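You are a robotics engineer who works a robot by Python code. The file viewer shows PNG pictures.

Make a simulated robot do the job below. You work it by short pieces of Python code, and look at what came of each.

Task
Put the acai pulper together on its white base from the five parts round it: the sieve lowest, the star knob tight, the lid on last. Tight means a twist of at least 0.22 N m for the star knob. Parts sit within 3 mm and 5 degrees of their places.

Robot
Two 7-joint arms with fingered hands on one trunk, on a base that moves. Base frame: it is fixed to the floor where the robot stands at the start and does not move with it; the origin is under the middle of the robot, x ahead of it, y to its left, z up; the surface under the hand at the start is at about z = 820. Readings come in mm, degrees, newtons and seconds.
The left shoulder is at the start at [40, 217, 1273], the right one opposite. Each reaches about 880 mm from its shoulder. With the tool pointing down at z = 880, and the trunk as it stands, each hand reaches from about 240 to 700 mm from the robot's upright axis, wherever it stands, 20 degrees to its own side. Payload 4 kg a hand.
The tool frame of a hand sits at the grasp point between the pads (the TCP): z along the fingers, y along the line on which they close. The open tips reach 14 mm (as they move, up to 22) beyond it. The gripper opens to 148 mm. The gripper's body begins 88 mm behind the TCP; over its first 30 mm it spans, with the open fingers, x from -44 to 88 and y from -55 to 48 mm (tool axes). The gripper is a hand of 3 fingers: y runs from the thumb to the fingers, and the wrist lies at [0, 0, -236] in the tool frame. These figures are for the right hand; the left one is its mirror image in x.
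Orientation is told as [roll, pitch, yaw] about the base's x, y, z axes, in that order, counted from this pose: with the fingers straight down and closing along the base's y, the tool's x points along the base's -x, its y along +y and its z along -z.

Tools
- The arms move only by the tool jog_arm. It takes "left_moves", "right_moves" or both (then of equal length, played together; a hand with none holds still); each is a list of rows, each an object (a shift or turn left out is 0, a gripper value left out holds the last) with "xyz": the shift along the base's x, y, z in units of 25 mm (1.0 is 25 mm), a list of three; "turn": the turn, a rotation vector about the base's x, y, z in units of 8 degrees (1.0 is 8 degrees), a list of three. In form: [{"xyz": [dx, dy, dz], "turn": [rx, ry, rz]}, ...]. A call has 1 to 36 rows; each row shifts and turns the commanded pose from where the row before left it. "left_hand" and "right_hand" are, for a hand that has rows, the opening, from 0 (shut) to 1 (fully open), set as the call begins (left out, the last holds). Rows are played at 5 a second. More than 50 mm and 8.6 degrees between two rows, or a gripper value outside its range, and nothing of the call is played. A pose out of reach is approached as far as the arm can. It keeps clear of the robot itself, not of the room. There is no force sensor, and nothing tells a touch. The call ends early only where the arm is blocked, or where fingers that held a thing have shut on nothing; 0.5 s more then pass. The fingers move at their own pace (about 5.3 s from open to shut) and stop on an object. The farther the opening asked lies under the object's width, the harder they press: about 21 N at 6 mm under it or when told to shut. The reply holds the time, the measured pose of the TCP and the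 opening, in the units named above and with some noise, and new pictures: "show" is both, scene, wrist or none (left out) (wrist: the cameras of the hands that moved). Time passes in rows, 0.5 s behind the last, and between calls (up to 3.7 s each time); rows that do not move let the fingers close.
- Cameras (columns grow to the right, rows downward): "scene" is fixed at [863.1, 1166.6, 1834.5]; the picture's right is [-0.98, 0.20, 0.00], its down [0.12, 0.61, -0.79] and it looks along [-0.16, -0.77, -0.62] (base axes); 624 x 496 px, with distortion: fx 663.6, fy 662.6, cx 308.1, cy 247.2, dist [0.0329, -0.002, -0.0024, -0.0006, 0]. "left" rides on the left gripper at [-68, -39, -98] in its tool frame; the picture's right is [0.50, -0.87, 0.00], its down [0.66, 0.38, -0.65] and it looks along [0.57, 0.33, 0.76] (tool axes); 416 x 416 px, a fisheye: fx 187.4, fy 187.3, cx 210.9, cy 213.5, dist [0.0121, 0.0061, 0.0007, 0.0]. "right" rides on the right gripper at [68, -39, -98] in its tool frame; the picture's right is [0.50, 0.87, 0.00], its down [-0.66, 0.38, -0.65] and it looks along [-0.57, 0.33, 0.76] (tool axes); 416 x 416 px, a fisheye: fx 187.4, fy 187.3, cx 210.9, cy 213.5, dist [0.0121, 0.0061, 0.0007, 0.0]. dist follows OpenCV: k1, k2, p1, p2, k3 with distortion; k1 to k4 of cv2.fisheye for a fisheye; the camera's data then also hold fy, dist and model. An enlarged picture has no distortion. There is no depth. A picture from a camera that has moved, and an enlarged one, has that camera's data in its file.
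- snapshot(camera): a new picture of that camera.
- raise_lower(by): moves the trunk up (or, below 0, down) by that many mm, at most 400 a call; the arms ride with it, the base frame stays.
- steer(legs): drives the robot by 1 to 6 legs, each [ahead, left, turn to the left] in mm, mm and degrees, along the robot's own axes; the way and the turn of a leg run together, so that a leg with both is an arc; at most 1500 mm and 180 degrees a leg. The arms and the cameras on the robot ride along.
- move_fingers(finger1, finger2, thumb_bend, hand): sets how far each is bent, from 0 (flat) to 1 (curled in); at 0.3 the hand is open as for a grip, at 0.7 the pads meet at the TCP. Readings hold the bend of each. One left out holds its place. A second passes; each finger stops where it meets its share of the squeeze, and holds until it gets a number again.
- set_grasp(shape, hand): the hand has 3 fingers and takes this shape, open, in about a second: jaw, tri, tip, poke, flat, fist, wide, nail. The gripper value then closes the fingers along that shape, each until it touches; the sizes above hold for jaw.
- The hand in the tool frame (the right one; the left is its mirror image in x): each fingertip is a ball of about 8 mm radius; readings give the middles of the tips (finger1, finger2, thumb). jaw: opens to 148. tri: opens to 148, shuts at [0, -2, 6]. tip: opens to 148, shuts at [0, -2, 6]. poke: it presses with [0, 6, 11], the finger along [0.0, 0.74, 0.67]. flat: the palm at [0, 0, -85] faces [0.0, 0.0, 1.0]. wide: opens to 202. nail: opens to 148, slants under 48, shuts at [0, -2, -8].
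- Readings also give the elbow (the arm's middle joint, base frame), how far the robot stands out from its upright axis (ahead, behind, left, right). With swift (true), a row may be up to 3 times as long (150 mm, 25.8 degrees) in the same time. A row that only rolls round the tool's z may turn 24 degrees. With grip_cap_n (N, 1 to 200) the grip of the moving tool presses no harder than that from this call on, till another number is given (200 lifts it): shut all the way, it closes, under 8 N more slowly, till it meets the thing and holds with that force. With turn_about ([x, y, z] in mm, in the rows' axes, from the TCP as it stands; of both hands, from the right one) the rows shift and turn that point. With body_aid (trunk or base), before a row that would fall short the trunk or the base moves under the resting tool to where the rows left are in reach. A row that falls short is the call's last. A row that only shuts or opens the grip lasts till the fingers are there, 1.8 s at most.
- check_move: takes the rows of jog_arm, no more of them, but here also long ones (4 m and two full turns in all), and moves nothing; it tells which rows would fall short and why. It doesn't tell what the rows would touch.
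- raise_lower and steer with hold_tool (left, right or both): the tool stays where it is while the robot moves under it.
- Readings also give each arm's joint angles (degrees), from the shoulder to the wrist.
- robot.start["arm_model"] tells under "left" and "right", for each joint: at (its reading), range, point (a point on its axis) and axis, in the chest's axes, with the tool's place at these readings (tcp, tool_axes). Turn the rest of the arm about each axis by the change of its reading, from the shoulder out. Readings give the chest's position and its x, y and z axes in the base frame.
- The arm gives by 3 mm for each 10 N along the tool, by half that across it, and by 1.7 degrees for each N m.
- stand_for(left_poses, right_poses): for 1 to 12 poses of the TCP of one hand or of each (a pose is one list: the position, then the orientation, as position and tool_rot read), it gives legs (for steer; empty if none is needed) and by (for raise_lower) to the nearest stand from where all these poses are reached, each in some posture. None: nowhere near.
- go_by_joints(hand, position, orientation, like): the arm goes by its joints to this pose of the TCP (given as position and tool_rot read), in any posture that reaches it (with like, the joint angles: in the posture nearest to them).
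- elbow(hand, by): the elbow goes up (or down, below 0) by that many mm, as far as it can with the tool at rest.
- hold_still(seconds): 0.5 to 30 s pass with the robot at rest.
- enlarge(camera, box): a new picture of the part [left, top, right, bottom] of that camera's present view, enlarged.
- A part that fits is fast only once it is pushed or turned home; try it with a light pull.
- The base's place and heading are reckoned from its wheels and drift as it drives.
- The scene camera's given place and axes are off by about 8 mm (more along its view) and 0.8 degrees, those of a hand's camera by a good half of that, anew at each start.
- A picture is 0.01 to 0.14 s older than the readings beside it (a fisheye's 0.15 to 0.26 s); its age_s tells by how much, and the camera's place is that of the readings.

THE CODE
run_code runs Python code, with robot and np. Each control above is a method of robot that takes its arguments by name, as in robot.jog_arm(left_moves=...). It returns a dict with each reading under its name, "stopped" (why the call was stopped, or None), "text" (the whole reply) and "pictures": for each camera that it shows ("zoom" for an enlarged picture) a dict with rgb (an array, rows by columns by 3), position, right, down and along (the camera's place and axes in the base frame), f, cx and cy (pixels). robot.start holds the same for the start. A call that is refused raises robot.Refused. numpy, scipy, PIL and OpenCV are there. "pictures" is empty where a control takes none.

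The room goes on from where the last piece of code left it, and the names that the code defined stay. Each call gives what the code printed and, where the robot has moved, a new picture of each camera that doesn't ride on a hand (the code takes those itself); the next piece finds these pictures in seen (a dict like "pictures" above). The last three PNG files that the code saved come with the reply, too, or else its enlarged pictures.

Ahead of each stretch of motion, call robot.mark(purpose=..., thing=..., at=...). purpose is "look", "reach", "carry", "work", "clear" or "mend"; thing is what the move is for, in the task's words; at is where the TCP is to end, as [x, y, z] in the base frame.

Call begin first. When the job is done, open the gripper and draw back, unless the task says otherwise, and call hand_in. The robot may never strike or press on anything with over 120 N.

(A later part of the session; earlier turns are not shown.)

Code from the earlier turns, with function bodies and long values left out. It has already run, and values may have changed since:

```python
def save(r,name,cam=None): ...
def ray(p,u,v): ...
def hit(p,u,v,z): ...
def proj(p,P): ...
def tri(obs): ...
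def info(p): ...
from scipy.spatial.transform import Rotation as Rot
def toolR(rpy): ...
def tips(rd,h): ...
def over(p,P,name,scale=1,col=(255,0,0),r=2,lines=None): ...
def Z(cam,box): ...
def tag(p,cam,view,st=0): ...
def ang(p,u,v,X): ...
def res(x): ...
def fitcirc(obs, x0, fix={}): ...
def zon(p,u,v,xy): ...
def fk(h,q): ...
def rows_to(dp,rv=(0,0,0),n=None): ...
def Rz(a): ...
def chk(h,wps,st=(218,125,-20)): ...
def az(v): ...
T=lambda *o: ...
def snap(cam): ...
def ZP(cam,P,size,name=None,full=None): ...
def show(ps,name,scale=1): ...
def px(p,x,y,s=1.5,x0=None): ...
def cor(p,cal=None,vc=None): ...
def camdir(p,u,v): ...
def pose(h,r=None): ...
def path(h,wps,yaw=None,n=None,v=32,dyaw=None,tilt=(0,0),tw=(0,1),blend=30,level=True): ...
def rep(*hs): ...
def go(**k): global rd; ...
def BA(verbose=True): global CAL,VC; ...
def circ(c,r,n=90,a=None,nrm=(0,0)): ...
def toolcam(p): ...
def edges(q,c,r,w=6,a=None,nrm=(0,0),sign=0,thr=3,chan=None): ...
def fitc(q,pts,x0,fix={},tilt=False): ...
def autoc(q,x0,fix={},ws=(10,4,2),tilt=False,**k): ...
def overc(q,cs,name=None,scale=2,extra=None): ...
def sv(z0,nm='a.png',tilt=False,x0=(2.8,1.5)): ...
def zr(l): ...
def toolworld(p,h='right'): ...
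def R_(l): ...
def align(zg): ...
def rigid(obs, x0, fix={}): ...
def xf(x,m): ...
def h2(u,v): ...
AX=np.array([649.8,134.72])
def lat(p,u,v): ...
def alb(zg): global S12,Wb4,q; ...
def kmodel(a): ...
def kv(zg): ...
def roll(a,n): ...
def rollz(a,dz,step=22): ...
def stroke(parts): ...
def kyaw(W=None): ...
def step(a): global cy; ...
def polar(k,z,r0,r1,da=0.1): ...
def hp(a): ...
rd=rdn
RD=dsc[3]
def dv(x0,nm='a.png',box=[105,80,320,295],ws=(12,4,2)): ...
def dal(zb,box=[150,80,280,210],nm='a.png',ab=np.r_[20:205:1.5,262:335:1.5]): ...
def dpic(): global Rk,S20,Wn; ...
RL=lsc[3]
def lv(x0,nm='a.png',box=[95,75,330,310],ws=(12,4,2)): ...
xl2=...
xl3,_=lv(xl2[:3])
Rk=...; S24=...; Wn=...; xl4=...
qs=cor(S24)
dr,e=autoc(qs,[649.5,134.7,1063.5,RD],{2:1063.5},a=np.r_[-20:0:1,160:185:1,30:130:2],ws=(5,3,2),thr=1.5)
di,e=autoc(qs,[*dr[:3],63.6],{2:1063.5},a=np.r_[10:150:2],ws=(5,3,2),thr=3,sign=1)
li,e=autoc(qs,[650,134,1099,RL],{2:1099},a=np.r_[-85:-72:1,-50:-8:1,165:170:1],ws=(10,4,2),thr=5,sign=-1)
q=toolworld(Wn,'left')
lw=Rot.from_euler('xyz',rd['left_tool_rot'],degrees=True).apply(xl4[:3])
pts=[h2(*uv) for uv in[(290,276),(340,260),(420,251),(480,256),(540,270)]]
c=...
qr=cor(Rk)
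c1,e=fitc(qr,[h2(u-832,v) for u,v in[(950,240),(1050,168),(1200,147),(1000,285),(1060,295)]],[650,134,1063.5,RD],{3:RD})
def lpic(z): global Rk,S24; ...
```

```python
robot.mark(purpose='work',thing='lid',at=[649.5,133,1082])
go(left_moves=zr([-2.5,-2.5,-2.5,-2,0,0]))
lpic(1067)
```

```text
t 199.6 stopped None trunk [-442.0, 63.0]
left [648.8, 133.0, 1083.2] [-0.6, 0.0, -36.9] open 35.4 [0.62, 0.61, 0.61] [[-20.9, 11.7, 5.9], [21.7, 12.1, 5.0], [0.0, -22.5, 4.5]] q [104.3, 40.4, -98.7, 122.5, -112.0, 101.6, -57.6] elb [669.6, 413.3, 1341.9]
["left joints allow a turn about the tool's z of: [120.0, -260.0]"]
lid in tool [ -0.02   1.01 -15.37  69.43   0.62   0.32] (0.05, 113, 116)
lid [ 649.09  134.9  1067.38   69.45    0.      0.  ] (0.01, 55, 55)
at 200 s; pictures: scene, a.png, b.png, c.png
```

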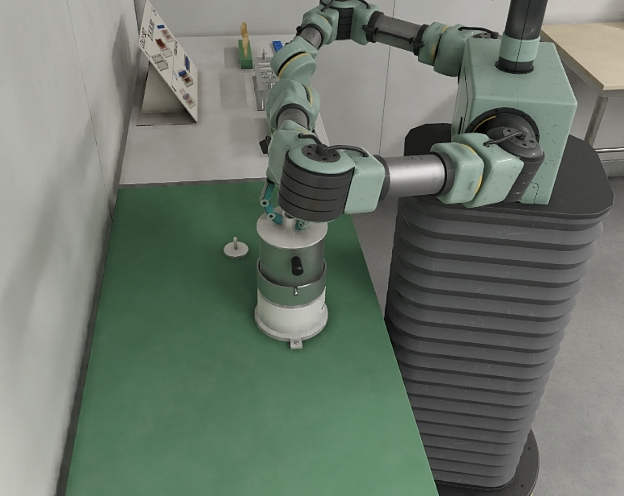

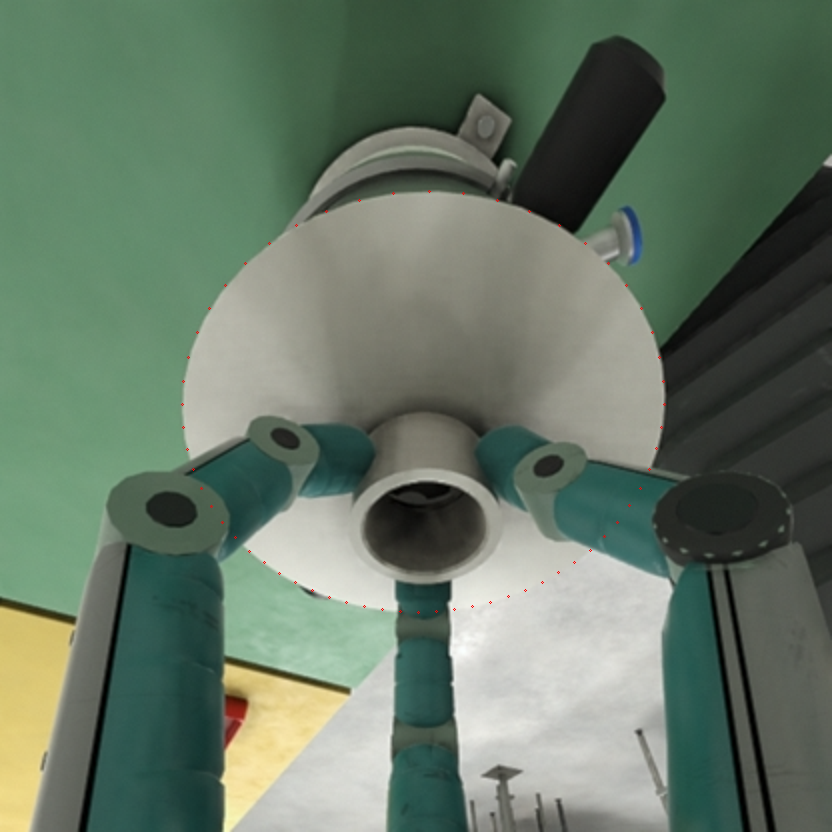

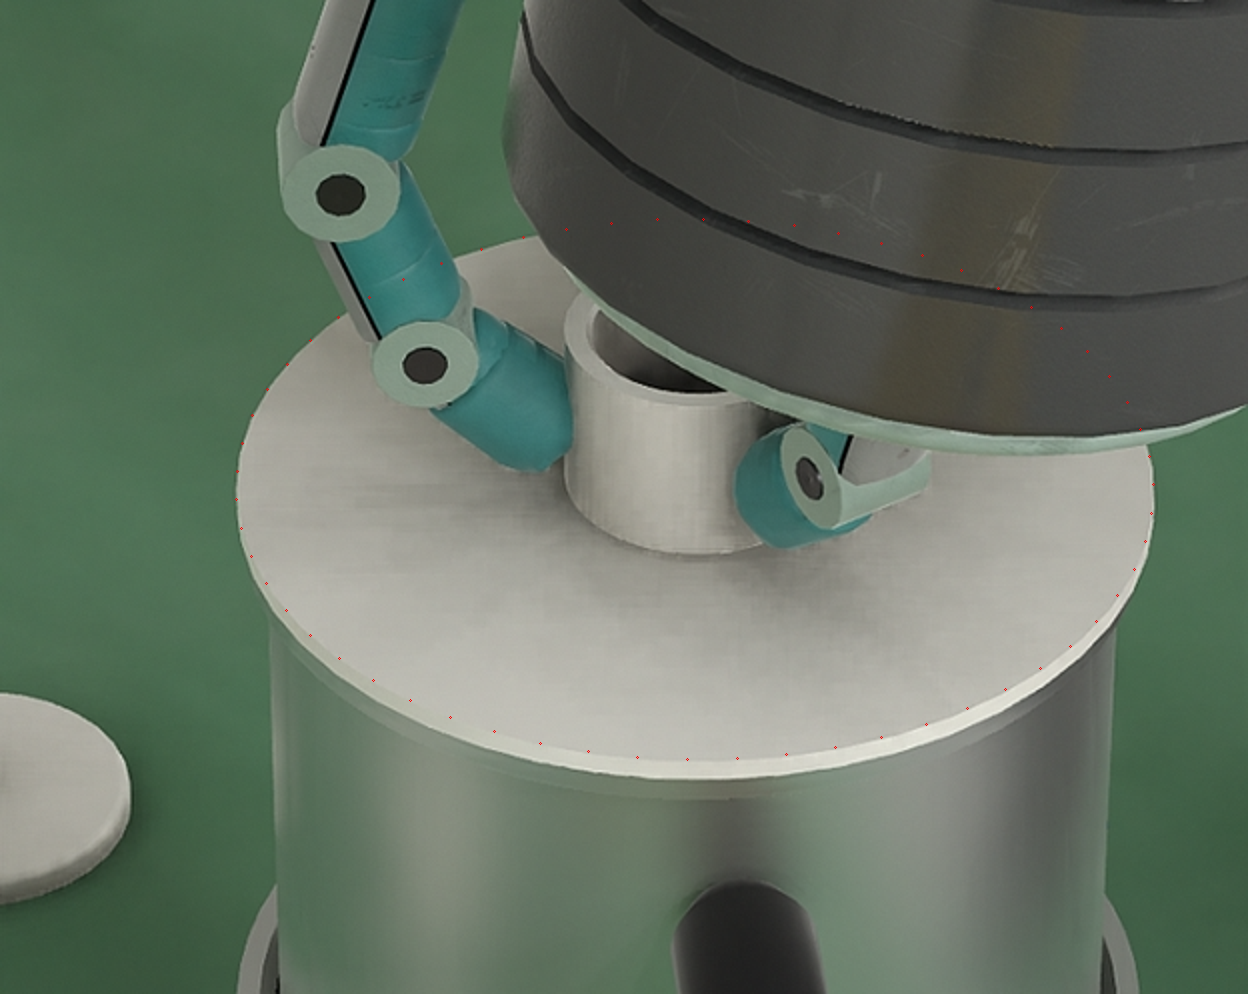

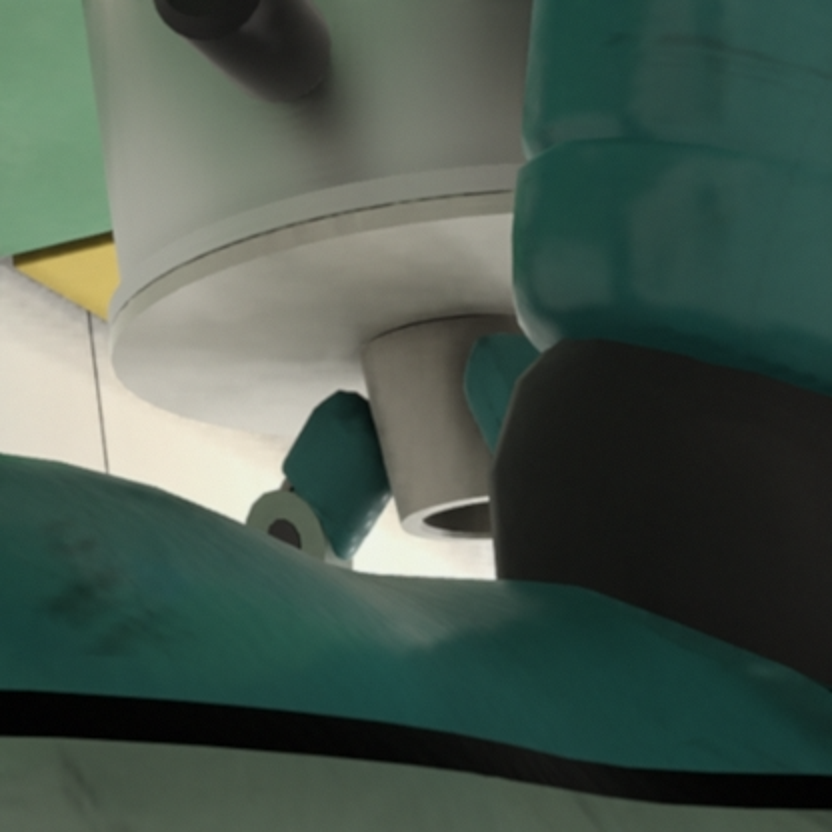

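```python
robot.mark(purpose='clear',thing='lid',at=[590,400,1160])
go(left_moves=zr([4])+[{}]*4,left_hand=0.5)
p=pose('left')[0]
lm=path('left',[[p[0],p[1],1170],[590,400,1165]],n=15,blend=40)+[{},{}]
t=robot.check_move(left_moves=lm)['text'];print(t)
if 'short' not in t and rd['left_opening']>55:
    go(left_moves=lm,left_hand=1)
    S25=ZP('scene',[650,134,1000],260);qs=cor(S25)
    li,e=autoc(qs,[649.4,134.9,1067.3,RL],{1:134.9},a=np.r_[-175:-8:2],ws=(6,3,2),thr=5,sign=-1);print('lid',li,e)
    show([S25],'b.png',2)
    Rk=ZP('right',[660,110,1020],200);show([Rk],'c.png',2)
```

```text
t 200.9 stopped None trunk [-442.0, 63.0]
left [648.8, 131.9, 1082.1] [-0.5, 0.1, -37.0] open 73.3 [0.51, 0.5, 0.5] [[-38.0, 21.8, 5.4], [37.9, 22.0, 5.8], [0.3, -44.6, 6.8]] q [104.2, 40.5, -98.8, 122.6, -112.1, 101.5, -57.4] elb [667.8, 416.8, 1342.3]
["left joints allow a turn about the tool's z of: [120.0, -270.0]"]
every row is in reach
left fingertips at the last pose, as now bent (base frame): [[634.0, 395.0, 1160.0], [573.0, 441.0, 1159.0], [563.0, 364.0, 1159.0]]
t 204.5 stopped None trunk [-442.0, 63.0]
left [590.6, 401.4, 1163.0] [0.0, -0.4, -36.9] open 147.2 [0.3, 0.3, 0.3] [[-71.0, 40.5, 5.8], [70.7, 41.0, 6.4], [0.5, -82.2, 5.5]] q [132.5, 87.5, -101.6, 136.7, -119.9, 140.2, -107.8] elb [483.3, 639.2, 1299.0]
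["left joints allow a turn about the tool's z of: [60.0, -280.0]"]
lid [ 649.27  134.9  1067.6    69.35    0.      0.  ] (0.0, 84, 84)
at 204 s; pictures: scene, b.png, c.png
```

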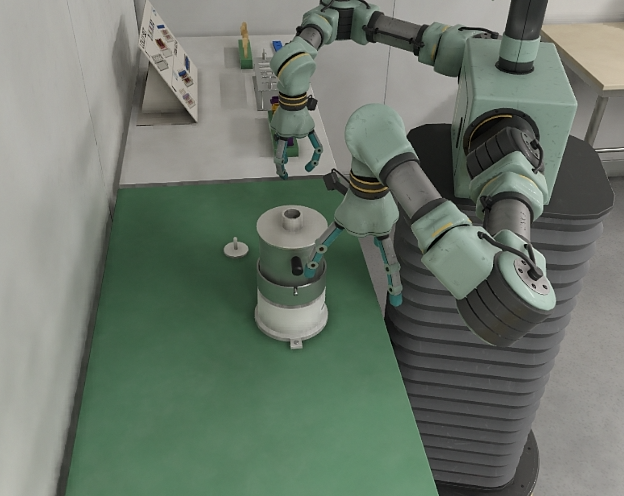

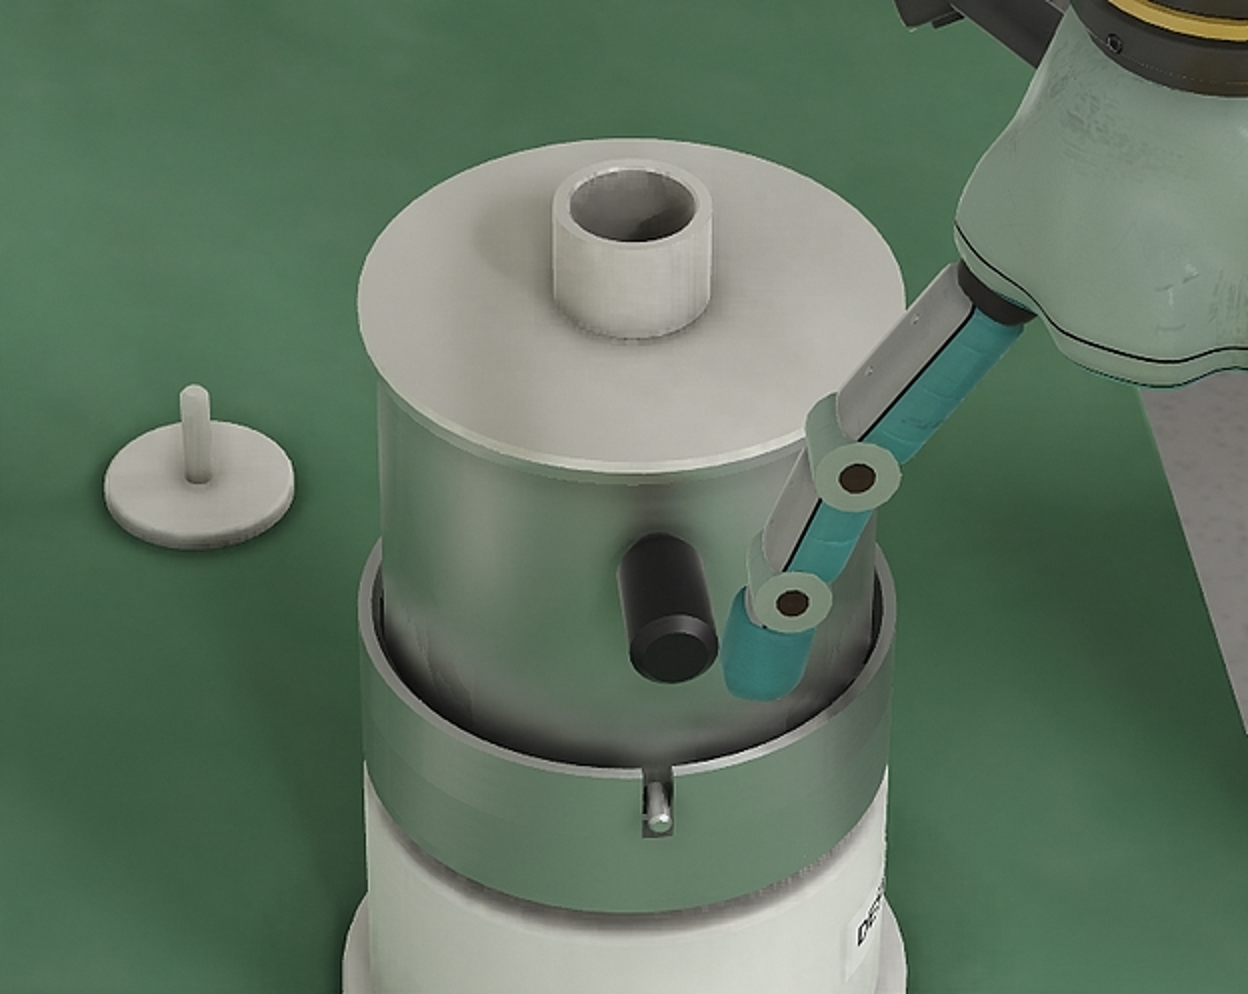

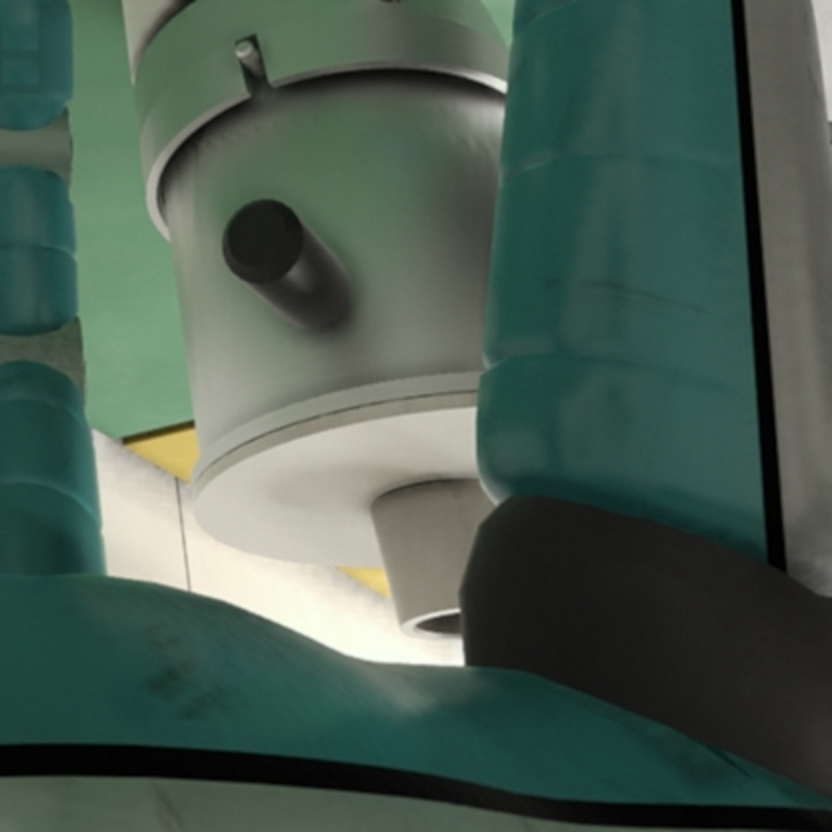

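Request:
hand_in()

```text
Handed in.
```

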